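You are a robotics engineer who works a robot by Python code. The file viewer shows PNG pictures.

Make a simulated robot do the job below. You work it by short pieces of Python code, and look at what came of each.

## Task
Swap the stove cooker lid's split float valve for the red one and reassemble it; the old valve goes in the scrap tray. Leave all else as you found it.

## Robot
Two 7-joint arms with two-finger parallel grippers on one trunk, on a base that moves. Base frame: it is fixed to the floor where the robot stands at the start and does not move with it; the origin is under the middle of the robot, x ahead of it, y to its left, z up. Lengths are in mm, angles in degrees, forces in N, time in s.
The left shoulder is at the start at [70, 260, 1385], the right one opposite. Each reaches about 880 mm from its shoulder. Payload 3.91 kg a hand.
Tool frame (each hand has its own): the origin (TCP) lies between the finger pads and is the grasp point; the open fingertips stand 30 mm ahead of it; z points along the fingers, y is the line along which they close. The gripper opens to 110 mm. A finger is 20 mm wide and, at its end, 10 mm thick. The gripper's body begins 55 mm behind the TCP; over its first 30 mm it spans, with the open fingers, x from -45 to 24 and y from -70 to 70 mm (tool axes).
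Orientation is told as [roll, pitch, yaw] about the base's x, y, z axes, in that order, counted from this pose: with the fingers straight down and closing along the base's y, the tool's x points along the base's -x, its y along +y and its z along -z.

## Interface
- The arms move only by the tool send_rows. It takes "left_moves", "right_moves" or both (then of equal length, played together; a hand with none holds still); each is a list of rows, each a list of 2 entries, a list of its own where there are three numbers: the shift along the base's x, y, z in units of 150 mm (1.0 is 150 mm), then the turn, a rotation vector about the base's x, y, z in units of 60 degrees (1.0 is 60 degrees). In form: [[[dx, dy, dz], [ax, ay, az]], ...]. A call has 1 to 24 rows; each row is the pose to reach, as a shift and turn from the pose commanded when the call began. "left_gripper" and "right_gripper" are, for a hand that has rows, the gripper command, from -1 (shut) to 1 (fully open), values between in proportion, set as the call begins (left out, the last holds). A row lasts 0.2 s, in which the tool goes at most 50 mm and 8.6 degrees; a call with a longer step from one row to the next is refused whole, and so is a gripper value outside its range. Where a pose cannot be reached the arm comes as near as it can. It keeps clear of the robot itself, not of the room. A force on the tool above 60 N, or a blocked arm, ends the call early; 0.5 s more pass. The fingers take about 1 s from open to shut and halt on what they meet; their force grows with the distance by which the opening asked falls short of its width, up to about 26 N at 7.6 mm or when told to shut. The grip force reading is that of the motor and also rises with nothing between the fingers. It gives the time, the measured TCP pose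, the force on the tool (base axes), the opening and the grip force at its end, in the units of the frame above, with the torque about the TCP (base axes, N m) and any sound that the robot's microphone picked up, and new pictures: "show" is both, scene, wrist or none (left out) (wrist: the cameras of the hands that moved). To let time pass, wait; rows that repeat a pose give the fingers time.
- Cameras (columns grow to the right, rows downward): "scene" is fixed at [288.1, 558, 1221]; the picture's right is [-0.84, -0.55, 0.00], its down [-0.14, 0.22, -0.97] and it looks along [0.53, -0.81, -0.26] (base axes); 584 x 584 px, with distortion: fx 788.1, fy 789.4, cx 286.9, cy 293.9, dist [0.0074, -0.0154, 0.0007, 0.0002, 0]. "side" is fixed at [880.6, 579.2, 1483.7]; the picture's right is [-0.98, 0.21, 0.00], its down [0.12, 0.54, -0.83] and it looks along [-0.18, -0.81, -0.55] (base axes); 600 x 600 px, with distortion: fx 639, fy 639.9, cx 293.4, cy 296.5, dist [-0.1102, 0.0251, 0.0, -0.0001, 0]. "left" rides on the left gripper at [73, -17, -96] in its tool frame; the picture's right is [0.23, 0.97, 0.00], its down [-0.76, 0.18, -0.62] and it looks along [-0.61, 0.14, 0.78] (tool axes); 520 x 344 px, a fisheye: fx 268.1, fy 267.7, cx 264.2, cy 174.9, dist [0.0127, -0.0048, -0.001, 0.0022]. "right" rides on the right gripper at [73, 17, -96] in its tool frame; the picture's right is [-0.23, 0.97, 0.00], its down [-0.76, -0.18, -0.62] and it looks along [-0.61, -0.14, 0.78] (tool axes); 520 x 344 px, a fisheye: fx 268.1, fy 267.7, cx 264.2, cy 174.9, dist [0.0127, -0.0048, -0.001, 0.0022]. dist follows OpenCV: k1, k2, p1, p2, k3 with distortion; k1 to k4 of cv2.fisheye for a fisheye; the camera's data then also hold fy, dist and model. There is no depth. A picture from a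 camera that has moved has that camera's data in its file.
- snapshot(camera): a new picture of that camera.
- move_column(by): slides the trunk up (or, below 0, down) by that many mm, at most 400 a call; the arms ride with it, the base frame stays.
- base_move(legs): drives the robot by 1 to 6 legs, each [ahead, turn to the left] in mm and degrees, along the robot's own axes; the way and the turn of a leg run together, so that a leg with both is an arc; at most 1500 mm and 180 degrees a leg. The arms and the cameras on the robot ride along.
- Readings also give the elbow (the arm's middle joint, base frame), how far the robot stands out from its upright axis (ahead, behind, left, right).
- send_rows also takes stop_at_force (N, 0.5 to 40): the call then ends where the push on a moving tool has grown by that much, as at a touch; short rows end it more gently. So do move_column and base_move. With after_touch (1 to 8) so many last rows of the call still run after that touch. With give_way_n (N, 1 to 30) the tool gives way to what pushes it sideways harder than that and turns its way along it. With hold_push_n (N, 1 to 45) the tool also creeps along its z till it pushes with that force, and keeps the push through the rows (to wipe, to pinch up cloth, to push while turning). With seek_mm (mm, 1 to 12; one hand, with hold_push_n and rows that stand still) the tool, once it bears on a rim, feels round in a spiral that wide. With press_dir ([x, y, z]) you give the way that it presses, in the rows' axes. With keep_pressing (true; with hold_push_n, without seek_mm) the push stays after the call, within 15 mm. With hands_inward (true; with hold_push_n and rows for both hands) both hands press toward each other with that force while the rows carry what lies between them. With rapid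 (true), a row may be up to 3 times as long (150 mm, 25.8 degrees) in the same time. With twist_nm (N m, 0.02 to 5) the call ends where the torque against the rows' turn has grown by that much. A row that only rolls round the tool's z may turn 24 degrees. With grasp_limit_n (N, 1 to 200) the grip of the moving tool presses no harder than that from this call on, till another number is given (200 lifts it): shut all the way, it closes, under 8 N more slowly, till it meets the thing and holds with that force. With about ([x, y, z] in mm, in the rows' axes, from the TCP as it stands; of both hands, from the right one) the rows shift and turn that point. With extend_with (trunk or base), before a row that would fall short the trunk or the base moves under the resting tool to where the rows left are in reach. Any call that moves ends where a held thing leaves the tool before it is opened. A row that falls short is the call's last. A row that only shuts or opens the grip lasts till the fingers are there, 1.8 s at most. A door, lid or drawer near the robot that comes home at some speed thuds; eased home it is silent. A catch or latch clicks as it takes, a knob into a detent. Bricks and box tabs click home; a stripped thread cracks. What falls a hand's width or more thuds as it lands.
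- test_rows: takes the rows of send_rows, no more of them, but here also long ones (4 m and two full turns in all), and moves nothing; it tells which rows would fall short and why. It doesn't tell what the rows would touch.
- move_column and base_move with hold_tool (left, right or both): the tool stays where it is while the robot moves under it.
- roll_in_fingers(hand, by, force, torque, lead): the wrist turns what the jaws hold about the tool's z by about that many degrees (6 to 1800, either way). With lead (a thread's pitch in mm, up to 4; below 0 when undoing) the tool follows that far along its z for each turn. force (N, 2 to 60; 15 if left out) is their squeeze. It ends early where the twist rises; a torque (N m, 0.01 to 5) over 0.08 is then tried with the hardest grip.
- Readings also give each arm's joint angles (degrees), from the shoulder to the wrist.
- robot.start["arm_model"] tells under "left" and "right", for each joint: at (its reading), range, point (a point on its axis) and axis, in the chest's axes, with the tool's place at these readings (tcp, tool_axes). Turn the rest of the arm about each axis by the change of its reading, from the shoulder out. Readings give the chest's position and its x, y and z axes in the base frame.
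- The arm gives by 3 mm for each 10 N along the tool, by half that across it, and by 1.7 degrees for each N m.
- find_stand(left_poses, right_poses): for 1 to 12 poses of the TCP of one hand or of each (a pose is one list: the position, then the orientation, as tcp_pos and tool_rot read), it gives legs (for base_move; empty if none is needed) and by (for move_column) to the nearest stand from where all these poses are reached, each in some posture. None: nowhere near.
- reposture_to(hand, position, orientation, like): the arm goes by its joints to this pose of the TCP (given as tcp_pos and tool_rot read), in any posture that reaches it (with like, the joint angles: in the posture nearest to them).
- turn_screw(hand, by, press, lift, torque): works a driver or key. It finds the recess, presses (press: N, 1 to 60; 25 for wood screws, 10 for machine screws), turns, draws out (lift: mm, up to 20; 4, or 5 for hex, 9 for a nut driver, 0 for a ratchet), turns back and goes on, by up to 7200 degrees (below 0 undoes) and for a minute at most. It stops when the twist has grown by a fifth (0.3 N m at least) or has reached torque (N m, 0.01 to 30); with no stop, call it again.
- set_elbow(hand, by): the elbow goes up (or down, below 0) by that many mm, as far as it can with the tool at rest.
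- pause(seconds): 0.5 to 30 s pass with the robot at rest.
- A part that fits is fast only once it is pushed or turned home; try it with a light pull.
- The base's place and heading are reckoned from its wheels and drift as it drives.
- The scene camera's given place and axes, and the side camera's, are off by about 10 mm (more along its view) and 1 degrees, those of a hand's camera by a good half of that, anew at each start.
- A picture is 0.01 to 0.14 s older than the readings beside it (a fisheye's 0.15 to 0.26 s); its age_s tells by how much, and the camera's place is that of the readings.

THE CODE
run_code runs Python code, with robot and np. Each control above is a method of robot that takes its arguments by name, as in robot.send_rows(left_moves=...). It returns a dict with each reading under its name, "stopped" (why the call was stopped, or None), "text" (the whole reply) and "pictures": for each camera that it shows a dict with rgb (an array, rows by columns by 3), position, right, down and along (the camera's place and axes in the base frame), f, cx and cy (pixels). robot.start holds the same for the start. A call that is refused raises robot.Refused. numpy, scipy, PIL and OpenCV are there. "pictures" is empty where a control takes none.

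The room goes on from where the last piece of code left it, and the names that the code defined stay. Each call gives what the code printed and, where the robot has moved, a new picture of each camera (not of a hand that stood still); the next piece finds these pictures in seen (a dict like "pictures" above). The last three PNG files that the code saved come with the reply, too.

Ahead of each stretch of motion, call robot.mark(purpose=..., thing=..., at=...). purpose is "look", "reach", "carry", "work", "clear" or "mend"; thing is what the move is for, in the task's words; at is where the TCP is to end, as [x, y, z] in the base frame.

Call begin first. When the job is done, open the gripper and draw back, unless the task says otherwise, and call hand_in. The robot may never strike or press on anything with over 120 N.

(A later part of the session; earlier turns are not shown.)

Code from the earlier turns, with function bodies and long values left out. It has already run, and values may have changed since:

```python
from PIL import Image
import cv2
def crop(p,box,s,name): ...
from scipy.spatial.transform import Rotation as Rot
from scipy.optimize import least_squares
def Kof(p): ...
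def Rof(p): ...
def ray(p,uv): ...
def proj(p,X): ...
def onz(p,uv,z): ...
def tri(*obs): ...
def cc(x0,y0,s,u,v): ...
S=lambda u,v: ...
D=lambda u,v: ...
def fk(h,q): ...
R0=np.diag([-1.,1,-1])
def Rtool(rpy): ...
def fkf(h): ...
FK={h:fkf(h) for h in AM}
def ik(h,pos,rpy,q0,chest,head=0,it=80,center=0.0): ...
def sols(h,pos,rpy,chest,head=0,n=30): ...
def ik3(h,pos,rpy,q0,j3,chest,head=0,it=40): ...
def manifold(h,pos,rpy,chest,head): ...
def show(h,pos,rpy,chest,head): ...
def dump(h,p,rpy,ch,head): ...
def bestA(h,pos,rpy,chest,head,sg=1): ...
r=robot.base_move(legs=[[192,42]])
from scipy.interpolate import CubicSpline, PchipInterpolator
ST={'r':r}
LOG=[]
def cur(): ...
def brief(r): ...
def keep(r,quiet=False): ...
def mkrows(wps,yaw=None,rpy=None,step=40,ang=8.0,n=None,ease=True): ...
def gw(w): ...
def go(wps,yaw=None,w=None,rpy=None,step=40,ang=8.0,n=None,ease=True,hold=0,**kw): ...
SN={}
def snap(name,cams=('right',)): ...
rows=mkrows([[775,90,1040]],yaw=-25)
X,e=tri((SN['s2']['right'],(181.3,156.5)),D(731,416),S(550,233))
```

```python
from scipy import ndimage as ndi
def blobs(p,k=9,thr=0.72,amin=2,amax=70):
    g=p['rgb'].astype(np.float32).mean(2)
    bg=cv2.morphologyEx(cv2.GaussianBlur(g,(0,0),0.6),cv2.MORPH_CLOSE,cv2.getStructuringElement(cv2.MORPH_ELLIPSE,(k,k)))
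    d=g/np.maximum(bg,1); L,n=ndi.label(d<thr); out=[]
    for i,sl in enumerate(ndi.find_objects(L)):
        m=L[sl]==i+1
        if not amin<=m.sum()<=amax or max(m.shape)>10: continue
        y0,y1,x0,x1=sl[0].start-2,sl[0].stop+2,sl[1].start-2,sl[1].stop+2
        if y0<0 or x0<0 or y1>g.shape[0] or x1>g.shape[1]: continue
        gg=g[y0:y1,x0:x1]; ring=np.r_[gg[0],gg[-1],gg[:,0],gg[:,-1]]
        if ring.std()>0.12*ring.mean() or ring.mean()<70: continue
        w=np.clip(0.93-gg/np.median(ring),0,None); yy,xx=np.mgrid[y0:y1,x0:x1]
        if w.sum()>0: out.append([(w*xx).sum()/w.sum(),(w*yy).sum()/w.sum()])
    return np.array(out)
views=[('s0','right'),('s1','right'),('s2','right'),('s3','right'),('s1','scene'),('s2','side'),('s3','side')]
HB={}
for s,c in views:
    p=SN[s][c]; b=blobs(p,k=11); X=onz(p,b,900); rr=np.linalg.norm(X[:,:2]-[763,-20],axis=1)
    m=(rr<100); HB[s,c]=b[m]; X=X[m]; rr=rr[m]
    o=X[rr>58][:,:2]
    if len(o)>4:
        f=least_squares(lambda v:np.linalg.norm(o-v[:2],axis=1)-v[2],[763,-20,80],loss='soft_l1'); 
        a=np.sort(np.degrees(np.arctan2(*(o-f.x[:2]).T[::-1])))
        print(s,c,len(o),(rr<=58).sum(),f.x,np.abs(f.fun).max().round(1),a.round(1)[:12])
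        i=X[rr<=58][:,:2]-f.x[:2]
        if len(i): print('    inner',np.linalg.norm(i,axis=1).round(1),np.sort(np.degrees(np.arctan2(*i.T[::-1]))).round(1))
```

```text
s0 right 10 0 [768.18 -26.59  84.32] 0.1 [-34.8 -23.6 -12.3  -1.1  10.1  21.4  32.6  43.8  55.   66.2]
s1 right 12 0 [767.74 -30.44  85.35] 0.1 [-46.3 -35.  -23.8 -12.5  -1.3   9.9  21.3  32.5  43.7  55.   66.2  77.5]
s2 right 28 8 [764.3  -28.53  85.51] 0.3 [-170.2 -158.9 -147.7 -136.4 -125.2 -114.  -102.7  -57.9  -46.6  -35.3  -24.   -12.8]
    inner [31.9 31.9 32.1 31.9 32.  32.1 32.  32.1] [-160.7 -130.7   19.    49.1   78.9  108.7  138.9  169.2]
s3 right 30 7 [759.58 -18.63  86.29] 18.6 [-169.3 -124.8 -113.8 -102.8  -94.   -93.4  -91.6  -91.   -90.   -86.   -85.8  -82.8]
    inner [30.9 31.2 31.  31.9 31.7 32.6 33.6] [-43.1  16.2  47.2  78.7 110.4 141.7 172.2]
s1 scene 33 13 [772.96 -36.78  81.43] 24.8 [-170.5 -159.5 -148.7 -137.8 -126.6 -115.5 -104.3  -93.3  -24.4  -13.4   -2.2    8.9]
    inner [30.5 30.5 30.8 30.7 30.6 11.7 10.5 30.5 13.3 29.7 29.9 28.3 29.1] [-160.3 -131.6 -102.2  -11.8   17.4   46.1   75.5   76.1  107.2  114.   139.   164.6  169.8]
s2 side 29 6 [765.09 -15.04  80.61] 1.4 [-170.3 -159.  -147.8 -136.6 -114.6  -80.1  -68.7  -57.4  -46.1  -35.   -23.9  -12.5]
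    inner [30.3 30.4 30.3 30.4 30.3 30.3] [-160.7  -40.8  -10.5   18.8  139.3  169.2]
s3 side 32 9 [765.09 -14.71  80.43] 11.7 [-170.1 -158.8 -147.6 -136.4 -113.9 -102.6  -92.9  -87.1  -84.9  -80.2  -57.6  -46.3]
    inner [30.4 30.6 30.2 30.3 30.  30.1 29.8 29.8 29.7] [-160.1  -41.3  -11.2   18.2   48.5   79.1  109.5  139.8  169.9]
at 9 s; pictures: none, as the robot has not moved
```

```python
def toolpose(r): return np.array(r['right_tcp_pos'],float),Rtool(r['right_tool_rot'])
# nominal mount from the pictures' own data
for s in ('s0','s2','s3'):
    t,R=toolpose(SN[s]['r']); p=SN[s]['right']
    print(R.T@(p['position']-t),(Rof(p)@R).round(4).ravel())
obs=[]
for s,c in views:
    p=SN[s][c]; b=HB[s,c]; X=onz(p,b,900)[:,:2]
    c0={'s0right':(768.2,-26.6),'s1right':(767.7,-30.4),'s2right':(764.3,-28.5)}.get(s+c)
    o=X[np.linalg.norm(X-[763,-20],axis=1)>58]
    f=least_squares(lambda v:np.linalg.norm(o-v[:2],axis=1)-v[2],[763,-20,83],loss='cauchy',f_scale=0.5).x
    for uv,x in zip(b,X):
        d=x-f[:2]; rr=np.linalg.norm(d); a=np.degrees(np.arctan2(d[1],d[0]))
        if abs(rr-f[2])<2:
            k=(a+1.3)/11.25
            if abs(k-round(k))<0.2: obs.append((s,c,0,round(k)%32,uv))
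        elif abs(rr-f[2]*0.375)<2.5:
            k=(a-19)/30
            if abs(k-round(k))<0.15: obs.append((s,c,1,round(k)%12,uv))
print(len(obs),{v:sum(1 for o in obs if o[:2]==v) for v in views})
def camadj(p,r,c,v,dv=None):
    q=dict(p); Rc=Rof(p)
    if c=='right':
        t,R=toolpose(r); pos=p['position']+R@v[:3]; Rc=Rot.from_rotvec(np.radians(v[3:6])).as_matrix()@Rc
        if dv is not None:
            dR=Rot.from_rotvec(np.radians(dv[3:])).as_matrix(); pos=t+dR@(pos-t)+dv[:3]; Rc=Rc@dR.T
    else:
        pos=p['position']+v[:3]; Rc=Rot.from_rotvec(np.radians(v[3:6])).as_matrix()@Rc
    q['position']=pos; q['right'],q['down'],q['along']=Rc
    return q
def holeX(pl,ring,k):
    ring=np.array(ring);k=np.array(k)
    a=np.radians(np.where(ring==0,pl[5]+11.25*k,pl[6]+30*k)); rr=np.where(ring==0,pl[3],pl[4])
    return np.c_[pl[0]+rr*np.cos(a),pl[1]+rr*np.sin(a),pl[2]+0*a]
hs=['s0','s1','s2','s3']
def unpack(x): return x[:7],{'right':x[7:13],'scene':x[13:19],'side':x[19:25]},{s:x[25+6*i:31+6*i] for i,s in enumerate(hs)}
FOBS=[]  # (snap,cam,tool xyz,uv,sigma)
def resid(x):
    pl,C,DV=unpack(x); out=[]
    for s,c in views:
        oo=[o for o in obs if o[:2]==(s,c)]
        q=camadj(SN[s][c],SN[s]['r'],c,C[c],DV.get(s))
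        out.append(((proj(q,holeX(pl,[o[2] for o in oo],[o[3] for o in oo]))-np.array([o[4] for o in oo]))/0.25).ravel())
    for s,c,xt,uv,sg in FOBS:
        t,R=toolpose(SN[s]['r']); q=camadj(SN[s][c],SN[s]['r'],c,C[c])
        out.append((proj(q,t+R@np.array(xt,float))-uv)/sg)
    out+= [C['right']/np.r_[[4]*3,[.5]*3],C['scene']/np.r_[[12]*3,[1.2]*3],C['side']/np.r_[[12]*3,[1.2]*3]]
    out+= [DV[s]/np.r_[[.4]*3,[.1]*3] for s in hs]
    return np.concatenate(out)
x0=np.r_[763,-20,900,82,31,-1.3,19,np.zeros(18+6*len(hs))]
sol=least_squares(resid,x0,loss='soft_l1'); pl,C,DV=unpack(sol.x)
sd=np.sqrt(np.diag(np.linalg.inv(sol.jac.T@sol.jac)))
print('plate',pl,'\n sd',sd[:7]); print(C, sd[7:13]); print(DV); print('rms px',np.sqrt(np.mean(sol.fun[:2*len(obs)]**2))*.25)
def cam(s,c='right'): return camadj(SN[s][c],SN[s]['r'],c,C[c])
from PIL import ImageDraw
def over(p,box,s,name,pts=(),lines=(),gain=1.0):
    im=Image.fromarray(np.clip(p['rgb']*gain,0,255).astype(np.uint8)).crop(box); im=im.resize((int(im.width*s),int(im.height*s)),Image.BICUBIC); d=ImageDraw.Draw(im)
    tf=lambda uv:((uv[0]+.5-box[0])*s-.5,(uv[1]+.5-box[1])*s-.5)
    for X in pts:
        u,v=tf(proj(p,X)); d.line([u-4,v,u+4,v],fill=(255,0,0)); d.line([u,v-4,u,v+4],fill=(255,0,0))
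    for i,L in enumerate(lines):
        d.line([tf(uv) for uv in proj(p,L)],fill=[(255,255,0),(0,255,0),(255,0,255),(0,255,255)][i%4])
    if name: im.save(name)
    return im
def circ(c,r,n=60):
    a=np.linspace(0,2*np.pi,n); return np.c_[c[0]+r*np.cos(a),c[1]+r*np.sin(a),c[2]+0*a]
def fingers(r,w=None):
    t,R=toolpose(r); w=r['right_gripper_width'] if w is None else w; L=[]
    for sg in (1,-1):
        y=sg*w/2
        P_=[[10,y,-20],[10,y,30],[-10,y,30],[-10,y,-20],[-10,y,30],[-10,y+sg*10,30],[10,y+sg*10,30],[10,y,30]]
        P_=np.array(P_,float); P_=np.concatenate([np.linspace(P_[i],P_[i+1],6) for i in range(len(P_)-1)])
        L.append(t+P_@R.T)
    return L
over(cam('s3'),(150,90,390,220),5,'a.png',lines=fingers(SN['s3']['r']),gain=1.4)
over(cam('s3','scene'),(150,290,280,410),8,'b.png',lines=fingers(SN['s3']['r']),gain=1.4)
over(cam('s3','side'),(225,320,335,430),8,'c.png',lines=fingers(SN['s3']['r']),gain=1.4)
```

```text
[ 73.22  17.1  -96.77] [-0.23  0.97  0.   -0.76 -0.18 -0.62 -0.61 -0.14  0.78]
[ 72.42  15.27 -96.17] [-0.23  0.97  0.   -0.76 -0.18 -0.62 -0.61 -0.14  0.78]
[ 72.08  17.58 -96.68] [-0.23  0.97  0.   -0.76 -0.18 -0.62 -0.61 -0.14  0.78]
162 {('s0', 'right'): 10, ('s1', 'right'): 12, ('s2', 'right'): 36, ('s3', 'right'): 29, ('s1', 'scene'): 2, ('s2', 'side'): 35, ('s3', 'side'): 38}
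plate [765.05 -16.02 911.83  80.96  30.36  -0.99  19.66] 
 sd [1.14 0.86 4.29 0.51 0.2  0.48 0.49]
{'right': array([ 0.04,  3.5 ,  1.1 ,  0.16, -0.4 ,  0.29]), 'scene': array([  8.26, -35.1 ,   0.24,   0.28,   1.59,  -0.46]), 'side': array([-5.1 ,  4.94,  8.17, -0.41,  0.46,  0.16])} [0.65 0.78 4.   0.1  0.31 0.38]
{'s0': array([-0.15, -0.61,  0.08, -0.17,  0.04, -0.22]), 's1': array([ 0.21,  0.12, -0.01,  0.03, -0.02, -0.06]), 's2': array([ 0.15,  1.02,  0.4 ,  0.05, -0.03,  0.16]), 's3': array([-0.2 , -0.16, -0.83, -0.05,  0.02,  0.11])}
rms px 0.08325352308900788
at 9 s; pictures: a.png, b.png, c.png
```

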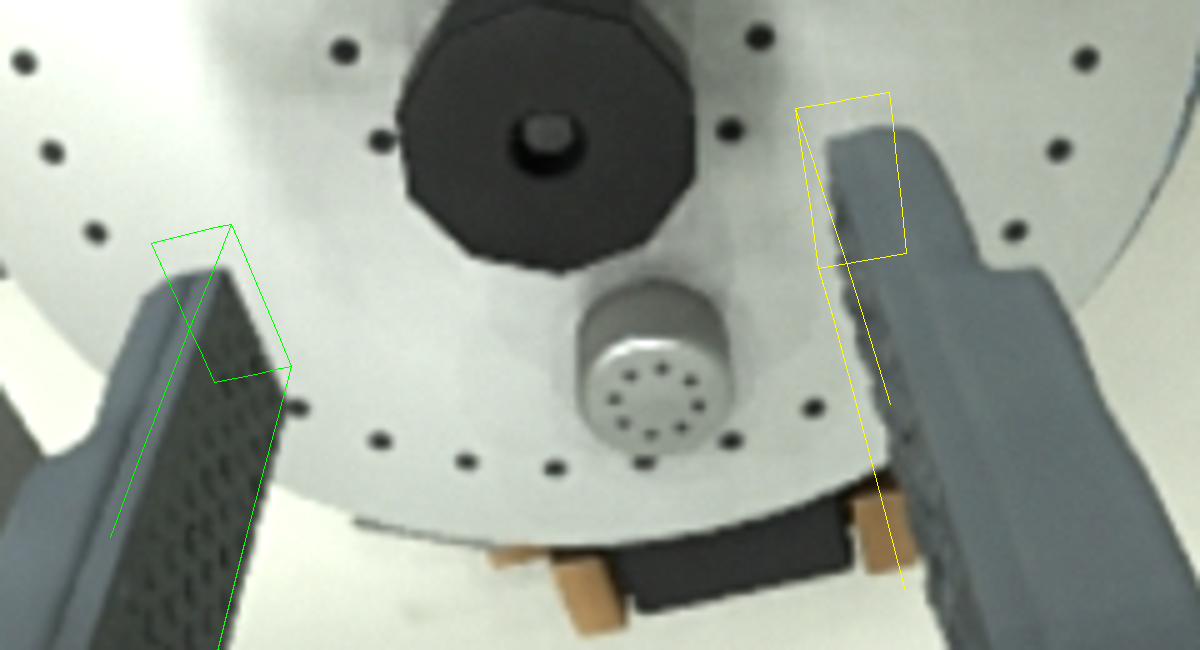

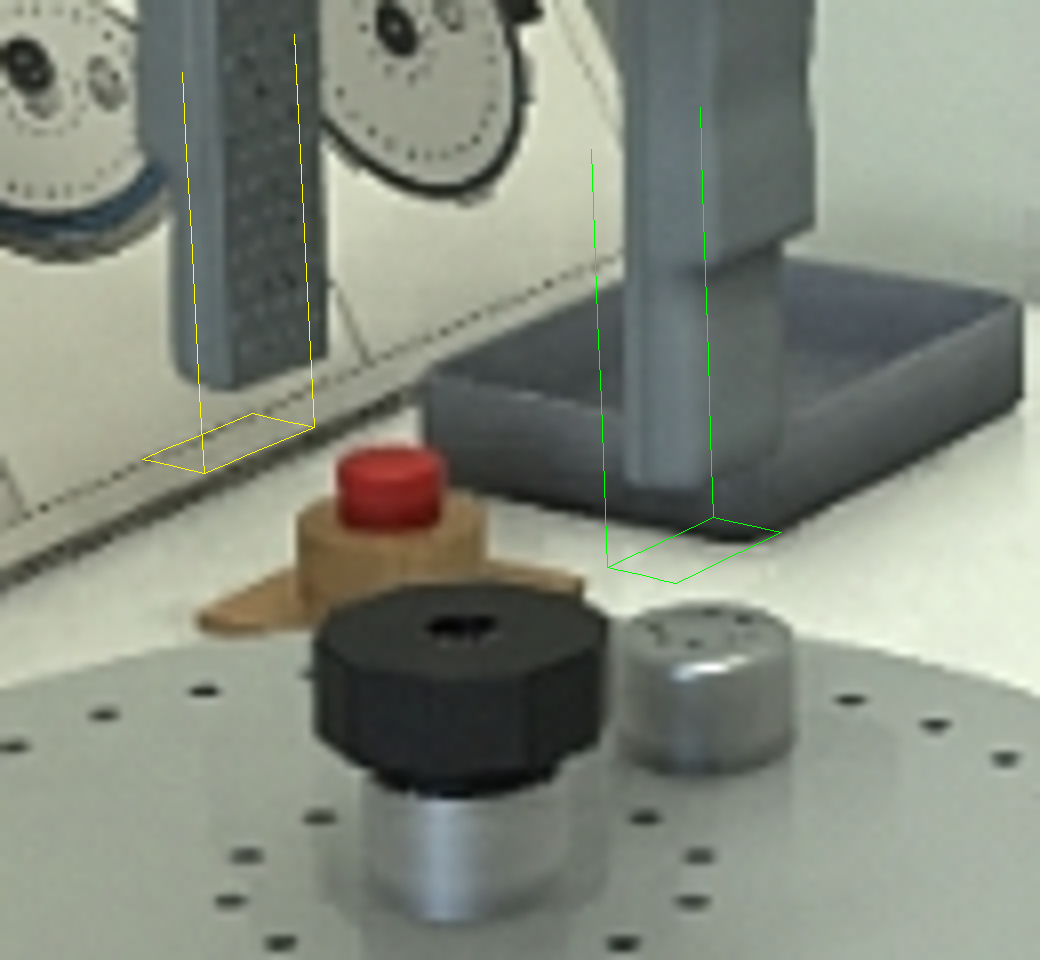

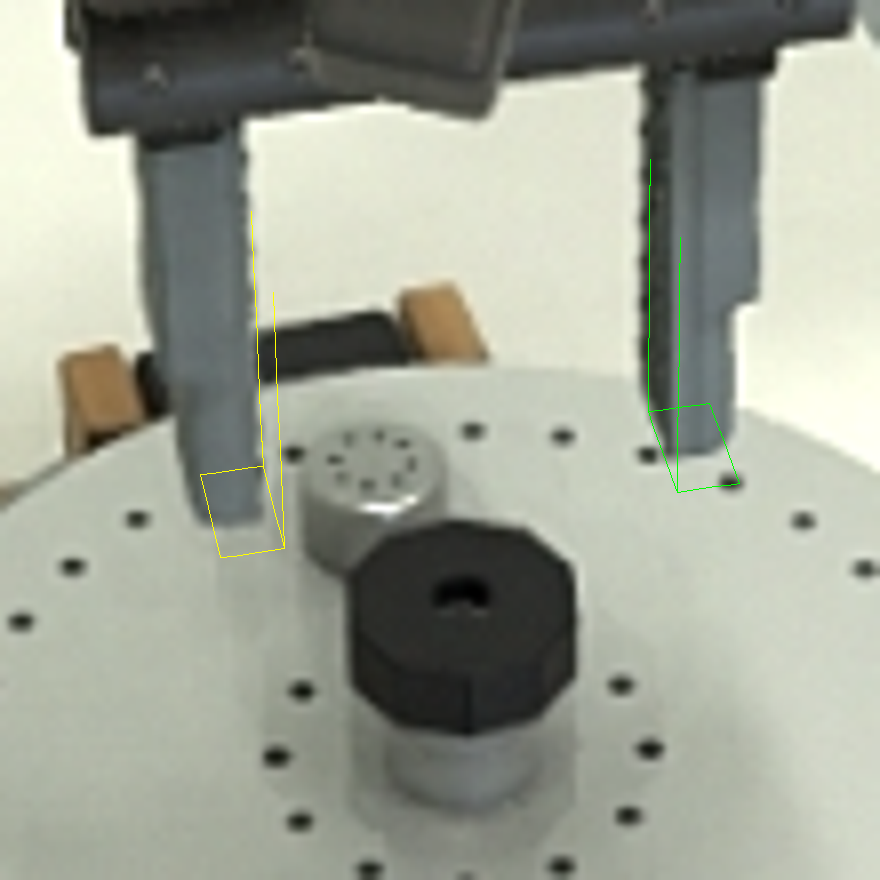

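```python
np.set_printoptions(precision=3)
Mn=Rof(robot.start['pictures']['right'])@Rtool(robot.start['right_tool_rot'])
for s in hs:
    t,R=toolpose(SN[s]['r']); p=SN[s]['right']
    M=Rof(p)@R; print(s,t,SN[s]['r']['right_tool_rot'],np.degrees(Rot.from_matrix(M@Mn.T).as_rotvec()))
    Rt=Rof(p).T@Mn; print('     cam-derived',p['position']-Rt@np.array([73,17,-96.]),Rot.from_matrix(Rt@R0.T).as_euler('xyz',degrees=True))
    q=np.array(SN[s]['r']['right_joint angles']); pp,RR,_,_=FK['right'](q); A=np.array(SN[s]['r']['chest axes']).T
    print('     joints',pp, Rot.from_matrix(RR@R0.T).as_euler('xyz',degrees=True))
def sheet(items,name,cols=3):
    ims=[]
    for p,box,s,g in items:
        im=over(p,box,s,None,gain=g); d=ImageDraw.Draw(im)
        for u in range((box[0]//10+1)*10,box[2],10): d.line([((u+.5-box[0])*s,0),((u+.5-box[0])*s,8)],fill=(255,0,0)); d.text(((u+.5-box[0])*s+2,8),str(u),fill=(255,0,0))
        for v in range((box[1]//10+1)*10,box[3],10): d.line([(0,(v+.5-box[1])*s),(8,(v+.5-box[1])*s)],fill=(255,0,0)); d.text((10,(v+.5-box[1])*s-5),str(v),fill=(255,0,0))
        ims.append(im)
    w=max(i.width for i in ims);h=max(i.height for i in ims); rows=(len(ims)+cols-1)//cols
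    o=Image.new('RGB',(w*cols,h*rows))
    for i,im in enumerate(ims): o.paste(im,((i%cols)*w,(i//cols)*h))
    o.save(name)
sheet([(SN['s3']['right'],(165,135,215,185),10,1.6),(SN['s3']['right'],(305,108,355,158),10,1.6),(SN['s1']['right'],(130,145,180,195),10,1.6),(SN['s1']['right'],(350,100,400,150),10,1.6)],'a.png',2)
sheet([(SN['s2']['scene'],(55,305,105,355),10,1.6),(SN['s2']['scene'],(185,285,235,335),10,1.6),(robot.start['pictures']['scene'],(475,150,525,200),10,1.6),(robot.start['pictures']['scene'],(510,145,560,195),10,1.6)],'b.png',2)
sheet([(SN['s2']['side'],(260,405,310,455),10,1.6),(SN['s1']['side'],(225,415,275,465),10,1.6),(SN['s1']['side'],(345,480,395,530),10,1.6),(SN['s0']['side'],(225,360,275,410),10,1.6)],'c.png',2)
```

```text
s0 [ 786.7  212.8 1143.7] [0.0, 0.1, 42.2] [-0.057  0.133 -0.017]
     cam-derived [ 786.527  212.437 1144.399] [-0.078  0.177 42.104]
     joints [ 554.656 -304.535 -240.944] [-0.069  0.021 -0.106]
s1 [ 786.1  212.2 1074.7] [0.0, 0.0, 42.2] [-0.135  0.052 -0.092]
     cam-derived [ 785.653  211.137 1076.124] [ 0.046  0.128 42.096]
     joints [ 554.663 -304.551 -240.084] [-0.018  0.058 -0.062]
s2 [ 764.2   70.7 1034.6] [0.1, 0.0, -25.2] [-0.028  0.061 -0.   ]
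     cam-derived [ 763.868   68.814 1034.734] [  0.06    0.038 -25.238]
     joints [ 443.486 -393.458 -280.982] [  0.068  -0.065 -67.408]
s3 [763.4 -16.1 999.7] [-0.1, 0.2, -89.8] [-0.088  0.04   0.044]
     cam-derived [ 763.935  -16.86  1000.261] [ -0.137   0.299 -89.791]
     joints [ 385.031 -457.332 -314.951] [  -0.117    0.222 -131.894]
at 9 s; pictures: a.png, b.png, c.png
```

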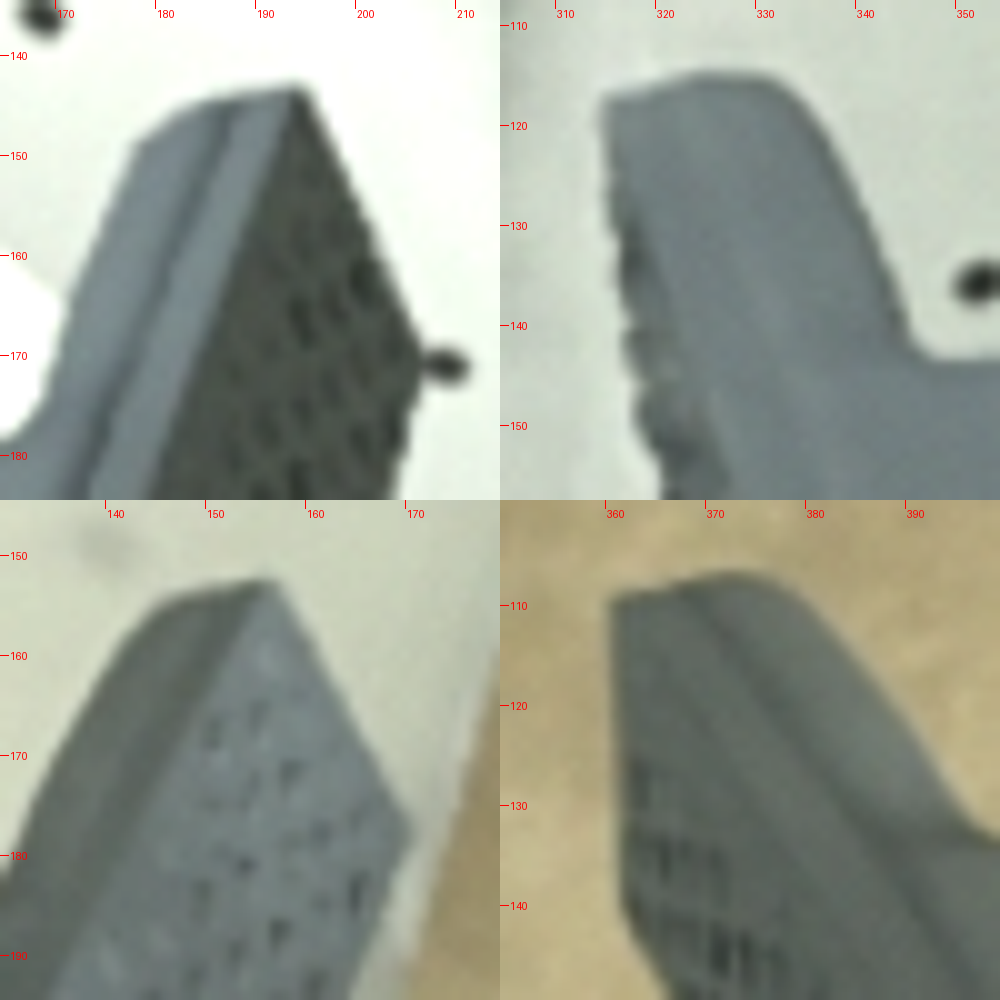

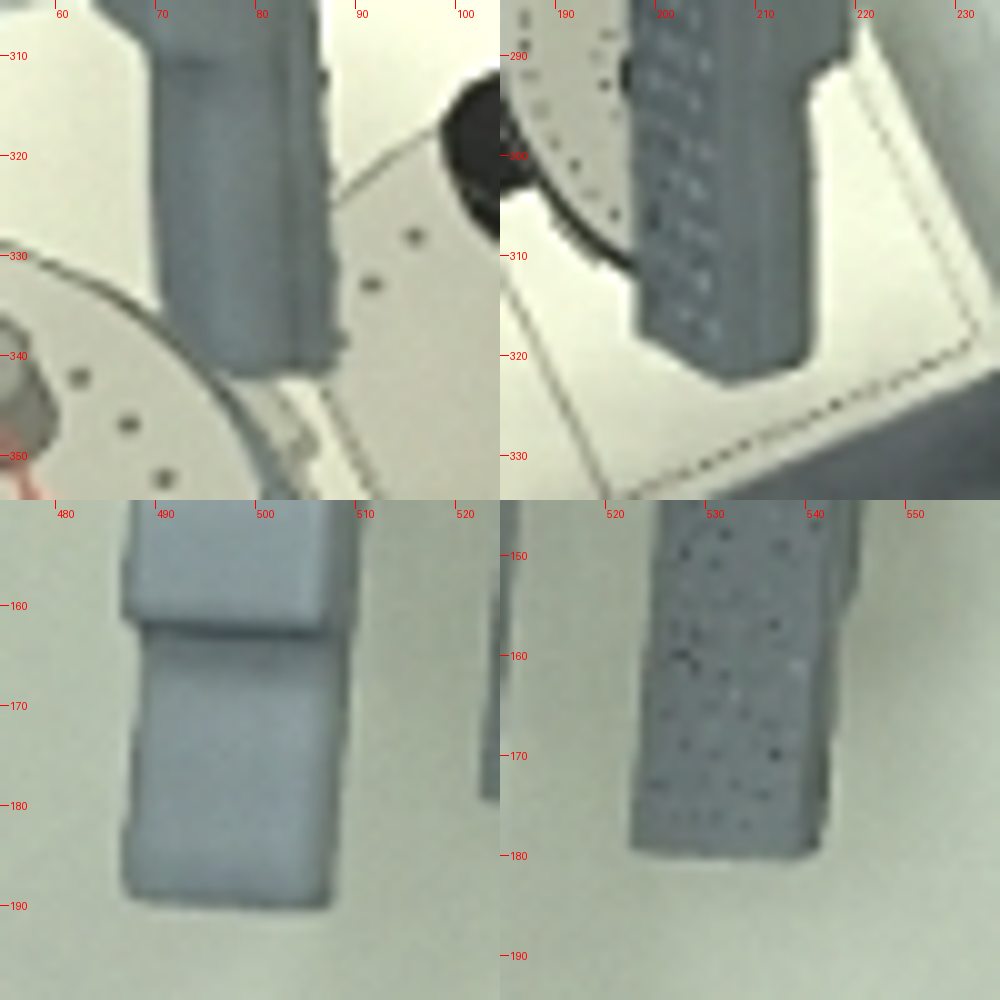

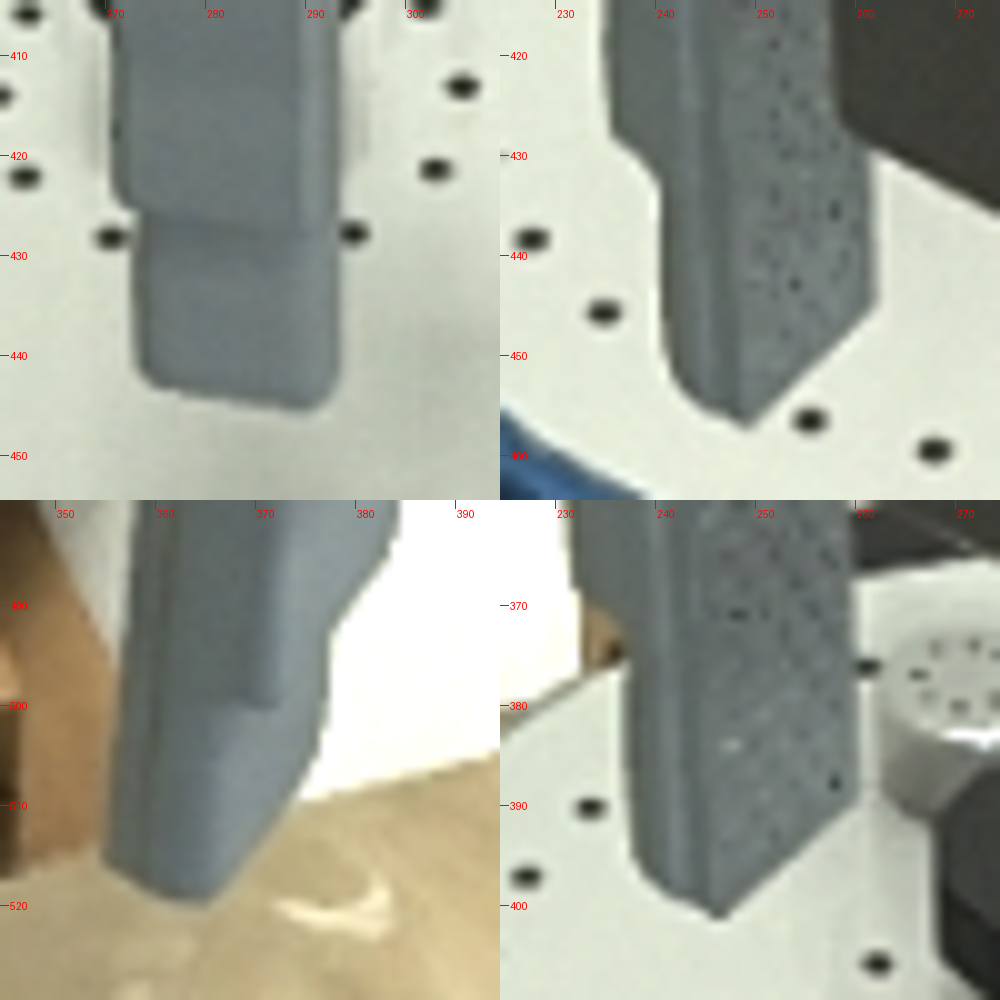

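```python
FOBS=[('s3','right',1,-1,(194.7,142.6)),('s3','right',-1,-1,(207.2,170.8)),('s3','right',1,1,(314.5,116.8)),
('s1','right',1,-1,(156.6,152.0)),('s1','right',-1,-1,(170.8,177.5)),('s1','right',1,1,(360.3,109.2)),('s1','right',-1,1,(361.3,140.2)),
('s2','scene',1,1,(88,341.8)),('s2','scene',1,-1,(207.3,323.3)),('s2','scene',-1,-1,(198,318)),
('s3','scene',1,1,(178.6,338.3)),('s3','scene',-1,1,(190.6,334.3)),('s3','scene',1,-1,(227.7,349.8)),
('s1','side',-1,-1,(249.3,457.3)),('s1','side',1,-1,(262.4,444.8)),('s1','side',-1,1,(354.7,515.5)),
('s0','side',-1,-1,(246.4,401.5)),('s0','side',1,-1,(260.4,389.3)),('s3','side',1,1,(257.3,384.8)),('s3','side',1,-1,(308.6,376.4))]
# scene holes
obs=[o for o in obs if o[1]!='scene']
p=SN['s1']['scene']; b=HB['s1','scene']
for z in (900,905,910,915):
    X=onz(p,b,z)[:,:2]
    o=X[np.linalg.norm(X-np.median(X,axis=0),axis=1)>55]
    f=least_squares(lambda v:np.linalg.norm(o-v[:2],axis=1)-v[2],[*np.median(X,axis=0),81],loss='cauchy',f_scale=1.0); print(z,f.x,np.sort(np.abs(f.fun)).round(1))
f=f.x
for uv,x in zip(b,X):
    d=x-f[:2]; rr=np.linalg.norm(d); a=np.degrees(np.arctan2(d[1],d[0]))
    if abs(rr-f[2])<3:
        k=(a+1.3)/11.25
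        if abs(k-round(k))<0.25: obs.append(('s1','scene',0,round(k)%32,uv))
    elif abs(rr-f[2]*0.375)<2.5:
        k=(a-19)/30
        if abs(k-round(k))<0.15: obs.append(('s1','scene',1,round(k)%12,uv))
print(sum(o[1]=='scene' for o in obs))
Mn=np.mean([Rof(SN[s]['right'])@toolpose(SN[s]['r'])[1] for s in hs]+[Mn],axis=0); u_,_,v_=np.linalg.svd(Mn); Mn=u_@v_
mount0=np.array([73,17,-96.])
def meanpose(s):
    t,R=toolpose(SN[s]['r']); p=SN[s]['right']; Rt=Rof(p).T@Mn; t2=p['position']-Rt@mount0
    return (t+t2)/2, Rot.from_matrix([R,Rt]).mean().as_matrix()
MP={s:meanpose(s) for s in hs}
def tp(s,dv=None):
    if s not in MP: MP[s]=meanpose(s)
    t,R=MP[s]
    if dv is None: return t,R
    return t+dv[:3],Rot.from_rotvec(np.radians(dv[3:])).as_matrix()@R
def camat(p,t,R,v):
    q=dict(p); q['position']=t+R@(mount0+v[:3]); q['right'],q['down'],q['along']=Rot.from_rotvec(np.radians(v[3:6])).as_matrix()@Mn@R.T
    return q
def getcam(s,c,C,DV):
    if c=='right': return camat(SN[s][c],*tp(s,DV.get(s)),C[c])
    return camadj(SN[s][c],None,c,C[c])
def unpack(x): return x[:7],{'right':x[7:13],'scene':x[13:19],'side':x[19:25]},{s:x[28+6*i:34+6*i] for i,s in enumerate(hs)},x[25:28]
def resid(x):
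    pl,C,DV,fg=unpack(x); out=[]
    for s,c in views:
        oo=[o for o in obs if o[:2]==(s,c)]
        q=getcam(s,c,C,DV)
        out.append(((proj(q,holeX(pl,[o[2] for o in oo],[o[3] for o in oo]))-np.array([o[4] for o in oo]))/0.15).ravel())
    for s,c,sx,sy,uv in FOBS:
        t,R=tp(s,DV[s]); w=SN[s]['r']['right_gripper_width']
        out.append((proj(getcam(s,c,C,DV),t+R@np.array([sx*fg[0],sy*(w/2+fg[1]),fg[2]]))-uv)/0.5)
    out+= [C['right']/np.r_[[4]*3,[.5]*3],C['scene']/np.r_[[12]*3,[1.2]*3],C['side']/np.r_[[12]*3,[1.2]*3],(fg-[9.5,0,30])/[1.5,1,0.2]]
    out+= [DV[s]/np.r_[[.6]*3,[.08]*3] for s in hs]
    return np.concatenate(out)
x0=np.r_[765,-16,910,81,30.4,-1.3,19,np.zeros(18),9.5,0,30,np.zeros(6*len(hs))]
sol=least_squares(resid,x0,loss='soft_l1'); pl,C,DV,fg=unpack(sol.x)
sd=np.sqrt(np.diag(np.linalg.inv(sol.jac.T@sol.jac)))
print('plate',pl,'\n sd',sd[:7]); print(C, sd[7:13]); print(DV,fg); print('rms px',np.sqrt(np.mean(sol.fun[:2*len(obs)]**2))*.15)
print((sol.fun[2*len(obs):2*len(obs)+2*len(FOBS)]*.5).reshape(-1,2).round(1).tolist())
def cam(s,c='right'): return getcam(s,c,C,DV)
print('knob top',tri((cam('s3'),cc(150,90,5,547,144)),(cam('s2'),cc(0,0,2.5,454,394)),(cam('s3','scene'),cc(150,290,8,461,626)),(cam('s3','side'),cc(225,320,8,461,596))))
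print('cap top',tri((cam('s3'),cc(150,90,5,656,402)),(cam('s3','scene'),cc(150,290,8,705,628)),(cam('s3','side'),cc(225,320,8,373,460))))
print('red top',tri((cam('s3'),cc(0,0,2.5,1071,519)),(cam('s2'),cc(0,0,2.5,494,652)),(cam('s3','scene'),cc(150,290,8,391,462)),(cam('s3','side'),D(166,272)[1])))
print(tp('s3',DV['s3']))
```

```text
900 [763.381 -24.834  90.93 ] [ 0.1  0.2  0.2  0.2  0.3  0.4  0.8  1.   1.3  1.4  1.9  2.5  3.1  3.6  4.2  5.1  6.8  8.3  9.5 11.7 12.4 15.1 15.7 18.5 18.7 21.5 21.8 24.2 26.1 47.5]
905 [765.651 -27.94   80.081] [ 0.   0.1  0.1  0.1  0.2  0.2  0.3  0.3  0.4  0.4  0.5  0.6  0.6  0.7  0.7  0.7  0.8  0.9  1.1  1.3  1.5  1.7  1.8 24.5 24.5 24.6 24.8 24.9 24.9]
910 [748.653  -6.635  88.122] [ 0.1  0.2  0.2  0.2  0.4  0.4  0.8  1.   1.2  1.3  1.8  2.5  2.9  3.4  4.   5.1  6.5  8.2  9.1 11.4 12.  14.7 15.2 18.  18.  20.8 21.2 23.5]
915 [741.259   2.451  86.703] [ 0.1  0.2  0.2  0.2  0.4  0.4  0.8  1.   1.2  1.3  1.7  2.5  2.9  3.3  3.9  5.   6.4  8.1  9.  11.2 11.8 14.5 14.9 17.7 17.7 20.4 20.8 23.2]
5
plate [763.641 -15.145 907.624  80.643  30.237  -1.389  19.244] 
 sd [0.566 0.643 0.734 0.286 0.112 0.159 0.172]
{'right': array([-0.034,  3.759,  6.113,  0.118, -0.038, -0.118]), 'scene': array([ 59.806, -31.63 , -19.775,   0.045,  -1.433,   0.381]), 'side': array([-3.124,  2.561,  1.988, -0.382,  0.142, -0.071])} [0.361 0.302 0.501 0.076 0.109 0.115]
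{'s0': array([ 0.113, -0.563,  0.05 , -0.101,  0.005, -0.123]), 's1': array([ 0.791,  0.22 , -0.132, -0.018,  0.019, -0.053]), 's2': array([-0.116,  0.75 ,  0.593,  0.045, -0.066,  0.304]), 's3': array([-0.889, -0.265, -0.381, -0.044,  0.021,  0.278])} [ 9.665  0.928 29.99 ]
rms px 0.32915694918497
[[0.3, -0.1], [0.1, -0.5], [-0.1, 0.6], [0.6, -0.2], [0.3, 0.1], [-0.2, 0.3], [0.1, 0.9], [-9.0, 2.0], [2.3, -1.7], [1.0, -2.2], [-2.9, 0.7], [-1.8, -0.7], [4.9, 1.8], [0.6, 0.0], [0.4, -0.1], [-0.1, -0.1], [0.1, -0.1], [0.1, -0.2], [1.1, 0.1], [0.5, 0.8]]
knob top (array([763.6, -12.8, 944.7]), [0.8, 1.4, 1.3, 1.0])
cap top (array([768.1, -67.6, 927.5]), [0.3, 0.2, 0.5])
red top (array([ 946.2, -221.8,  869. ]), [3.7, 3.5, 6.6, 0.7])
(array([762.826, -16.809, 999.64 ]), array([[-0.009,  1.   , -0.002],
       [ 1.   ,  0.009,  0.003],
       [ 0.003, -0.002, -1.   ]]))
at 9 s; pictures: none, as the robot has not moved
```

```python
obs=[o for o in obs if o[1]!='scene']
p=SN['s1']['scene']; b=HB['s1','scene']; X=onz(p,b,905)[:,:2]; f=[765.65,-27.94,80.08]
for uv,x in zip(b,X):
    d=x-f[:2]; rr=np.linalg.norm(d); a=np.degrees(np.arctan2(d[1],d[0]))
    if abs(rr-f[2])<3:
        k=(a+1.6)/11.25
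        if abs(k-round(k))<0.25: obs.append(('s1','scene',0,round(k)%32,uv))
    elif abs(rr-f[2]*0.375)<2.5:
        k=(a-19)/30
        if abs(k-round(k))<0.15: obs.append(('s1','scene',1,round(k)%12,uv))
print(sum(o[1]=='scene' for o in obs))
def fit(x0):
    global sol,pl,C,DV,fg
    sol=least_squares(resid,x0,loss='soft_l1'); pl,C,DV,fg=unpack(sol.x)
    sd=np.sqrt(np.diag(np.linalg.inv(sol.jac.T@sol.jac)))
    print('plate',pl,'\n sd',sd[:7]); print(C, sd[7:13]); print(DV,fg); print('rms px',np.sqrt(np.mean(sol.fun[:2*len(obs)]**2))*.15)
    print((sol.fun[2*len(obs):2*len(obs)+2*len(FOBS)]*.5).reshape(-1,2).round(1).tolist())
fit(x0)
print('knob top',tri((cam('s3'),cc(150,90,5,547,144)),(cam('s2'),cc(0,0,2.5,454,394)),(cam('s3','scene'),cc(150,290,8,461,626)),(cam('s3','side'),cc(225,320,8,461,596))))
print('cap top',tri((cam('s3'),cc(150,90,5,656,402)),(cam('s3','scene'),cc(150,290,8,705,628)),(cam('s3','side'),cc(225,320,8,373,460))))
print('red top',tri((cam('s3'),cc(0,0,2.5,1071,519)),(cam('s2'),cc(0,0,2.5,494,652)),(cam('s3','scene'),cc(150,290,8,391,462)),(cam('s3','side'),D(166,272)[1])))
print(tp('s3',DV['s3'])[0])
c=pl[:2]; z0=pl[2]
L=[circ([*c,z0],12),circ([*c,z0+17],12),circ([*c,z0+23],17.5),circ([*c,z0+37],17.5),circ([*c,z0],102.5,120),circ([768,-69.5,z0+1],11.5),circ([768,-69.5,z0+19],11.5)]
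over(cam('s3','scene'),(170,345,270,415),11,'a.png',lines=L,gain=1.5)
over(cam('s3'),(210,70,310,190),8,'b.png',lines=L,gain=1.3)
over(cam('s3','side'),(245,360,325,435),11,'c.png',lines=L,gain=1.3)
```

```text
37
plate [763.654 -14.544 908.58   80.341  30.117  -1.403  19.248] 
 sd [0.568 0.554 0.632 0.255 0.1   0.157 0.167]
{'right': array([ 0.155,  3.758,  5.87 ,  0.168, -0.082, -0.121]), 'scene': array([-9.774,  8.123, -6.878, -0.731,  0.749,  0.466]), 'side': array([-3.128,  0.977,  0.645, -0.395,  0.115, -0.071])} [0.319 0.288 0.455 0.07  0.103 0.107]
{'s0': array([ 0.009, -0.77 , -0.008, -0.099, -0.018, -0.124]), 's1': array([ 0.88 , -0.023,  0.052,  0.009,  0.016, -0.067]), 's2': array([ 0.043,  0.742,  0.358,  0.033, -0.06 ,  0.281]), 's3': array([-1.046,  0.01 , -0.408, -0.008,  0.032,  0.244])} [ 9.657  1.12  29.991]
rms px 0.08213795194602364
[[0.0, -0.2], [-0.2, -0.7], [0.0, 0.5], [0.3, -0.3], [0.0, -0.1], [-0.2, 0.2], [0.1, 0.7], [-0.4, -0.7], [-1.2, -0.7], [-0.7, -0.4], [-0.6, 0.7], [-0.2, 0.0], [0.6, 0.4], [0.2, 0.0], [0.1, -0.1], [0.2, 0.3], [-0.1, -0.1], [-0.1, -0.3], [1.0, 0.4], [0.8, 1.0]]
knob top (array([763.5, -14.1, 942.5]), [0.3, 0.7, 0.3, 0.1])
cap top (array([767.6, -69.8, 925.1]), [0.1, 0.1, 0.0])
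red top (array([ 943.9, -211.9,  875.7]), [0.9, 1.4, 0.9, 1.2])
[762.669 -16.534 999.612]
at 9 s; pictures: a.png, b.png, c.png
```

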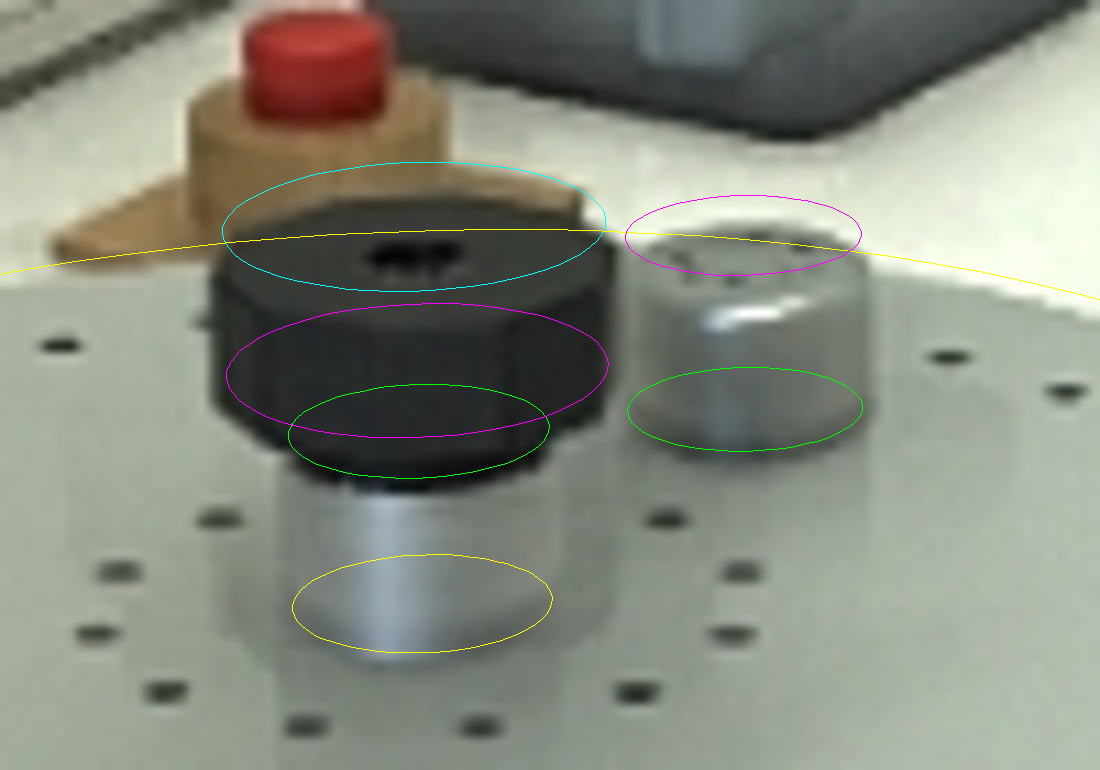

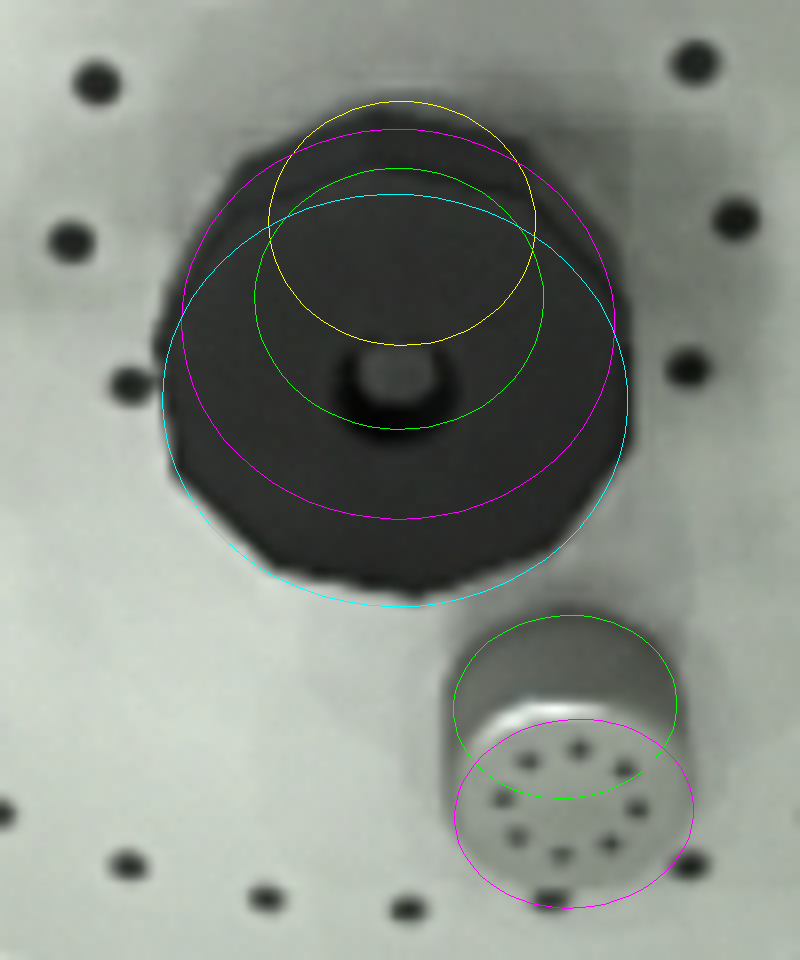

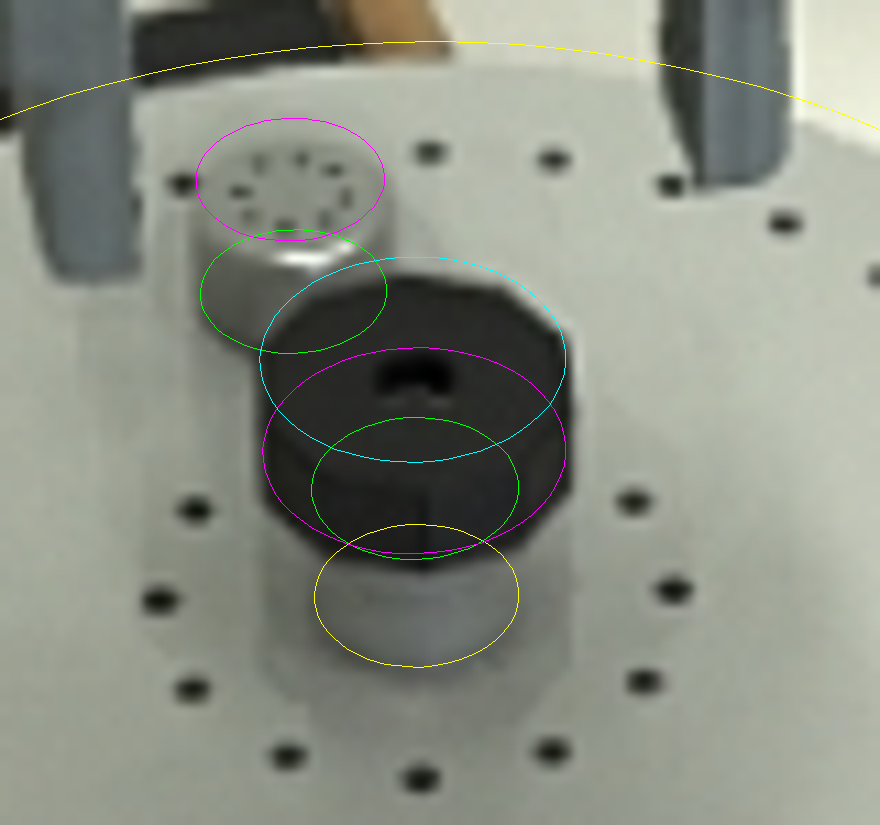

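```python
V=[(420,600),(555,548),(635,445),(628,315),(153,345),(172,470),(272,568)]
X=onz(cam('s3'),[cc(210,70,8,*v) for v in V],942.5); d=X[:,:2]-[763.5,-14.2]
a=np.degrees(np.arctan2(d[:,1],d[:,0])); print(np.linalg.norm(d,axis=1),a,a%36)
CMD={'p':np.array([762.7,-16.4,999.6]),'o':np.array([-0.05,0.15,-89.75])}
def cur(): return CMD['p'].copy(),CMD['o'].copy()
def sync():
    CMD['p']=np.array(ST['r']['right_tcp_pos'],float); CMD['o']=np.array(ST['r']['right_tool_rot'],float)
def send(rows,**kw):
    r=keep(robot.send_rows(right_moves=rows,**kw))
    if r['stopped'] or any(k in kw for k in ('hold_push_n','give_way_n','extend_with')): sync()
    else:
        CMD['p']=CMD['p']+np.array(rows[-1][0])*150
        CMD['o']=(Rot.from_rotvec(np.radians(np.array(rows[-1][1])*60))*Rot.from_euler('xyz',CMD['o'],degrees=True)).as_euler('xyz',degrees=True)
    print('   CMD',CMD['p'].round(2),CMD['o'].round(2))
    return r
def go(wps,yaw=None,w=None,rpy=None,step=40,ang=8.0,n=None,ease=True,hold=0,**kw):
    rows=mkrows(wps,yaw,rpy,step,ang,n,ease); rows+= [rows[-1]]*hold
    if w is not None: kw['right_gripper']=gw(w)
    return send(rows,**kw)
def grip(w,n=1,**kw):
    return send([[[0,0,0],[0,0,0]]]*n,right_gripper=gw(w),**kw)
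vert=np.mean(a%36); flat=(vert+18)%36; flat=flat-36 if flat>18 else flat
print('flat normal',flat)
```

```text
[19.196 19.077 19.327 18.789 18.525 18.674 18.804] [ -96.697  -60.595  -26.977    7.042  154.964 -170.927 -134.334] [11.303 11.405  9.023  7.042 10.964  9.073  9.666]
flat normal -8.217662432571942
at 9 s; pictures: none, as the robot has not moved
```

```python
robot.mark(purpose='reach',thing='lid knob',at=[763.6,-14.3,956.5])
go([[763.6,-14.3,980],[763.6,-14.3,956.5]],yaw=-98.2,w=48,step=14)
snap('s4',('right','scene','side'))
def pnp(s,pl_=None,quiet=False,c0=None):
    # tool pose from the plate's holes (plate in its known place)
    pl_=pl if pl_ is None else pl_
    p=SN[s]['right']; b=blobs(p,k=13,amax=90); K=[(0,k) for k in range(32)]+[(1,k) for k in range(12)]
    X=holeX(pl_,[k[0] for k in K],[k[1] for k in K]); dv=np.zeros(6)
    for thr in (7,2.5,1.0):
        uv=proj(camat(p,*tp(s,dv),C['right']),X); dd=np.linalg.norm(uv[:,None]-b[None],axis=2); j=dd.argmin(1); m=dd.min(1)<thr
        f=least_squares(lambda v:np.r_[((proj(camat(p,*tp(s,v),C['right']),X[m])-b[j[m]])/.15).ravel(),v/np.r_[[1.5]*3,[.15]*3]],dv,loss='soft_l1'); dv=f.x
    DV[s]=dv; t,R=tp(s,dv)
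    if not quiet: print(s,'n',m.sum(),'rms',round(np.sqrt(np.mean(f.fun[:-6]**2))*.15,2),'tcp',t.round(2),Rot.from_matrix(R@R0.T).as_euler('xyz',degrees=True).round(2))
    return t
pnp('s4')
over(cam('s4'),(170,80,370,250),5,'a.png',lines=fingers(SN['s4']['r']),gain=1.4)
crop(SN['s4']['scene'],(160,320,280,420),9,'b.png')
```

```text
t 10.6 pos [763.3, -13.0, 954.7] rot [-0.2, -0.1, -98.2] F [0.1, -0.2, 0.0] T [0.02, -0.02, 0.0] w 47.7 g 0.1 stopped None
   q [101.5, -0.2, 127.8, 117.2, 51.1, -5.4, -60.7] elbow [689.9, 154.2, 1370.1] chest [171.2, 63.4, 1315.5]
   | right joints allow a turn about the tool's z of: [230.0, -110.0]
   CMD [763.6 -14.3 956.5] [  0.    0.  -98.2]
s4 n 25 rms 0.08 tcp [763.91 -14.49 957.43] [ -0.16  -0.15 -98.19]
at 11 s; pictures: scene, right, side, a.png, b.png
```

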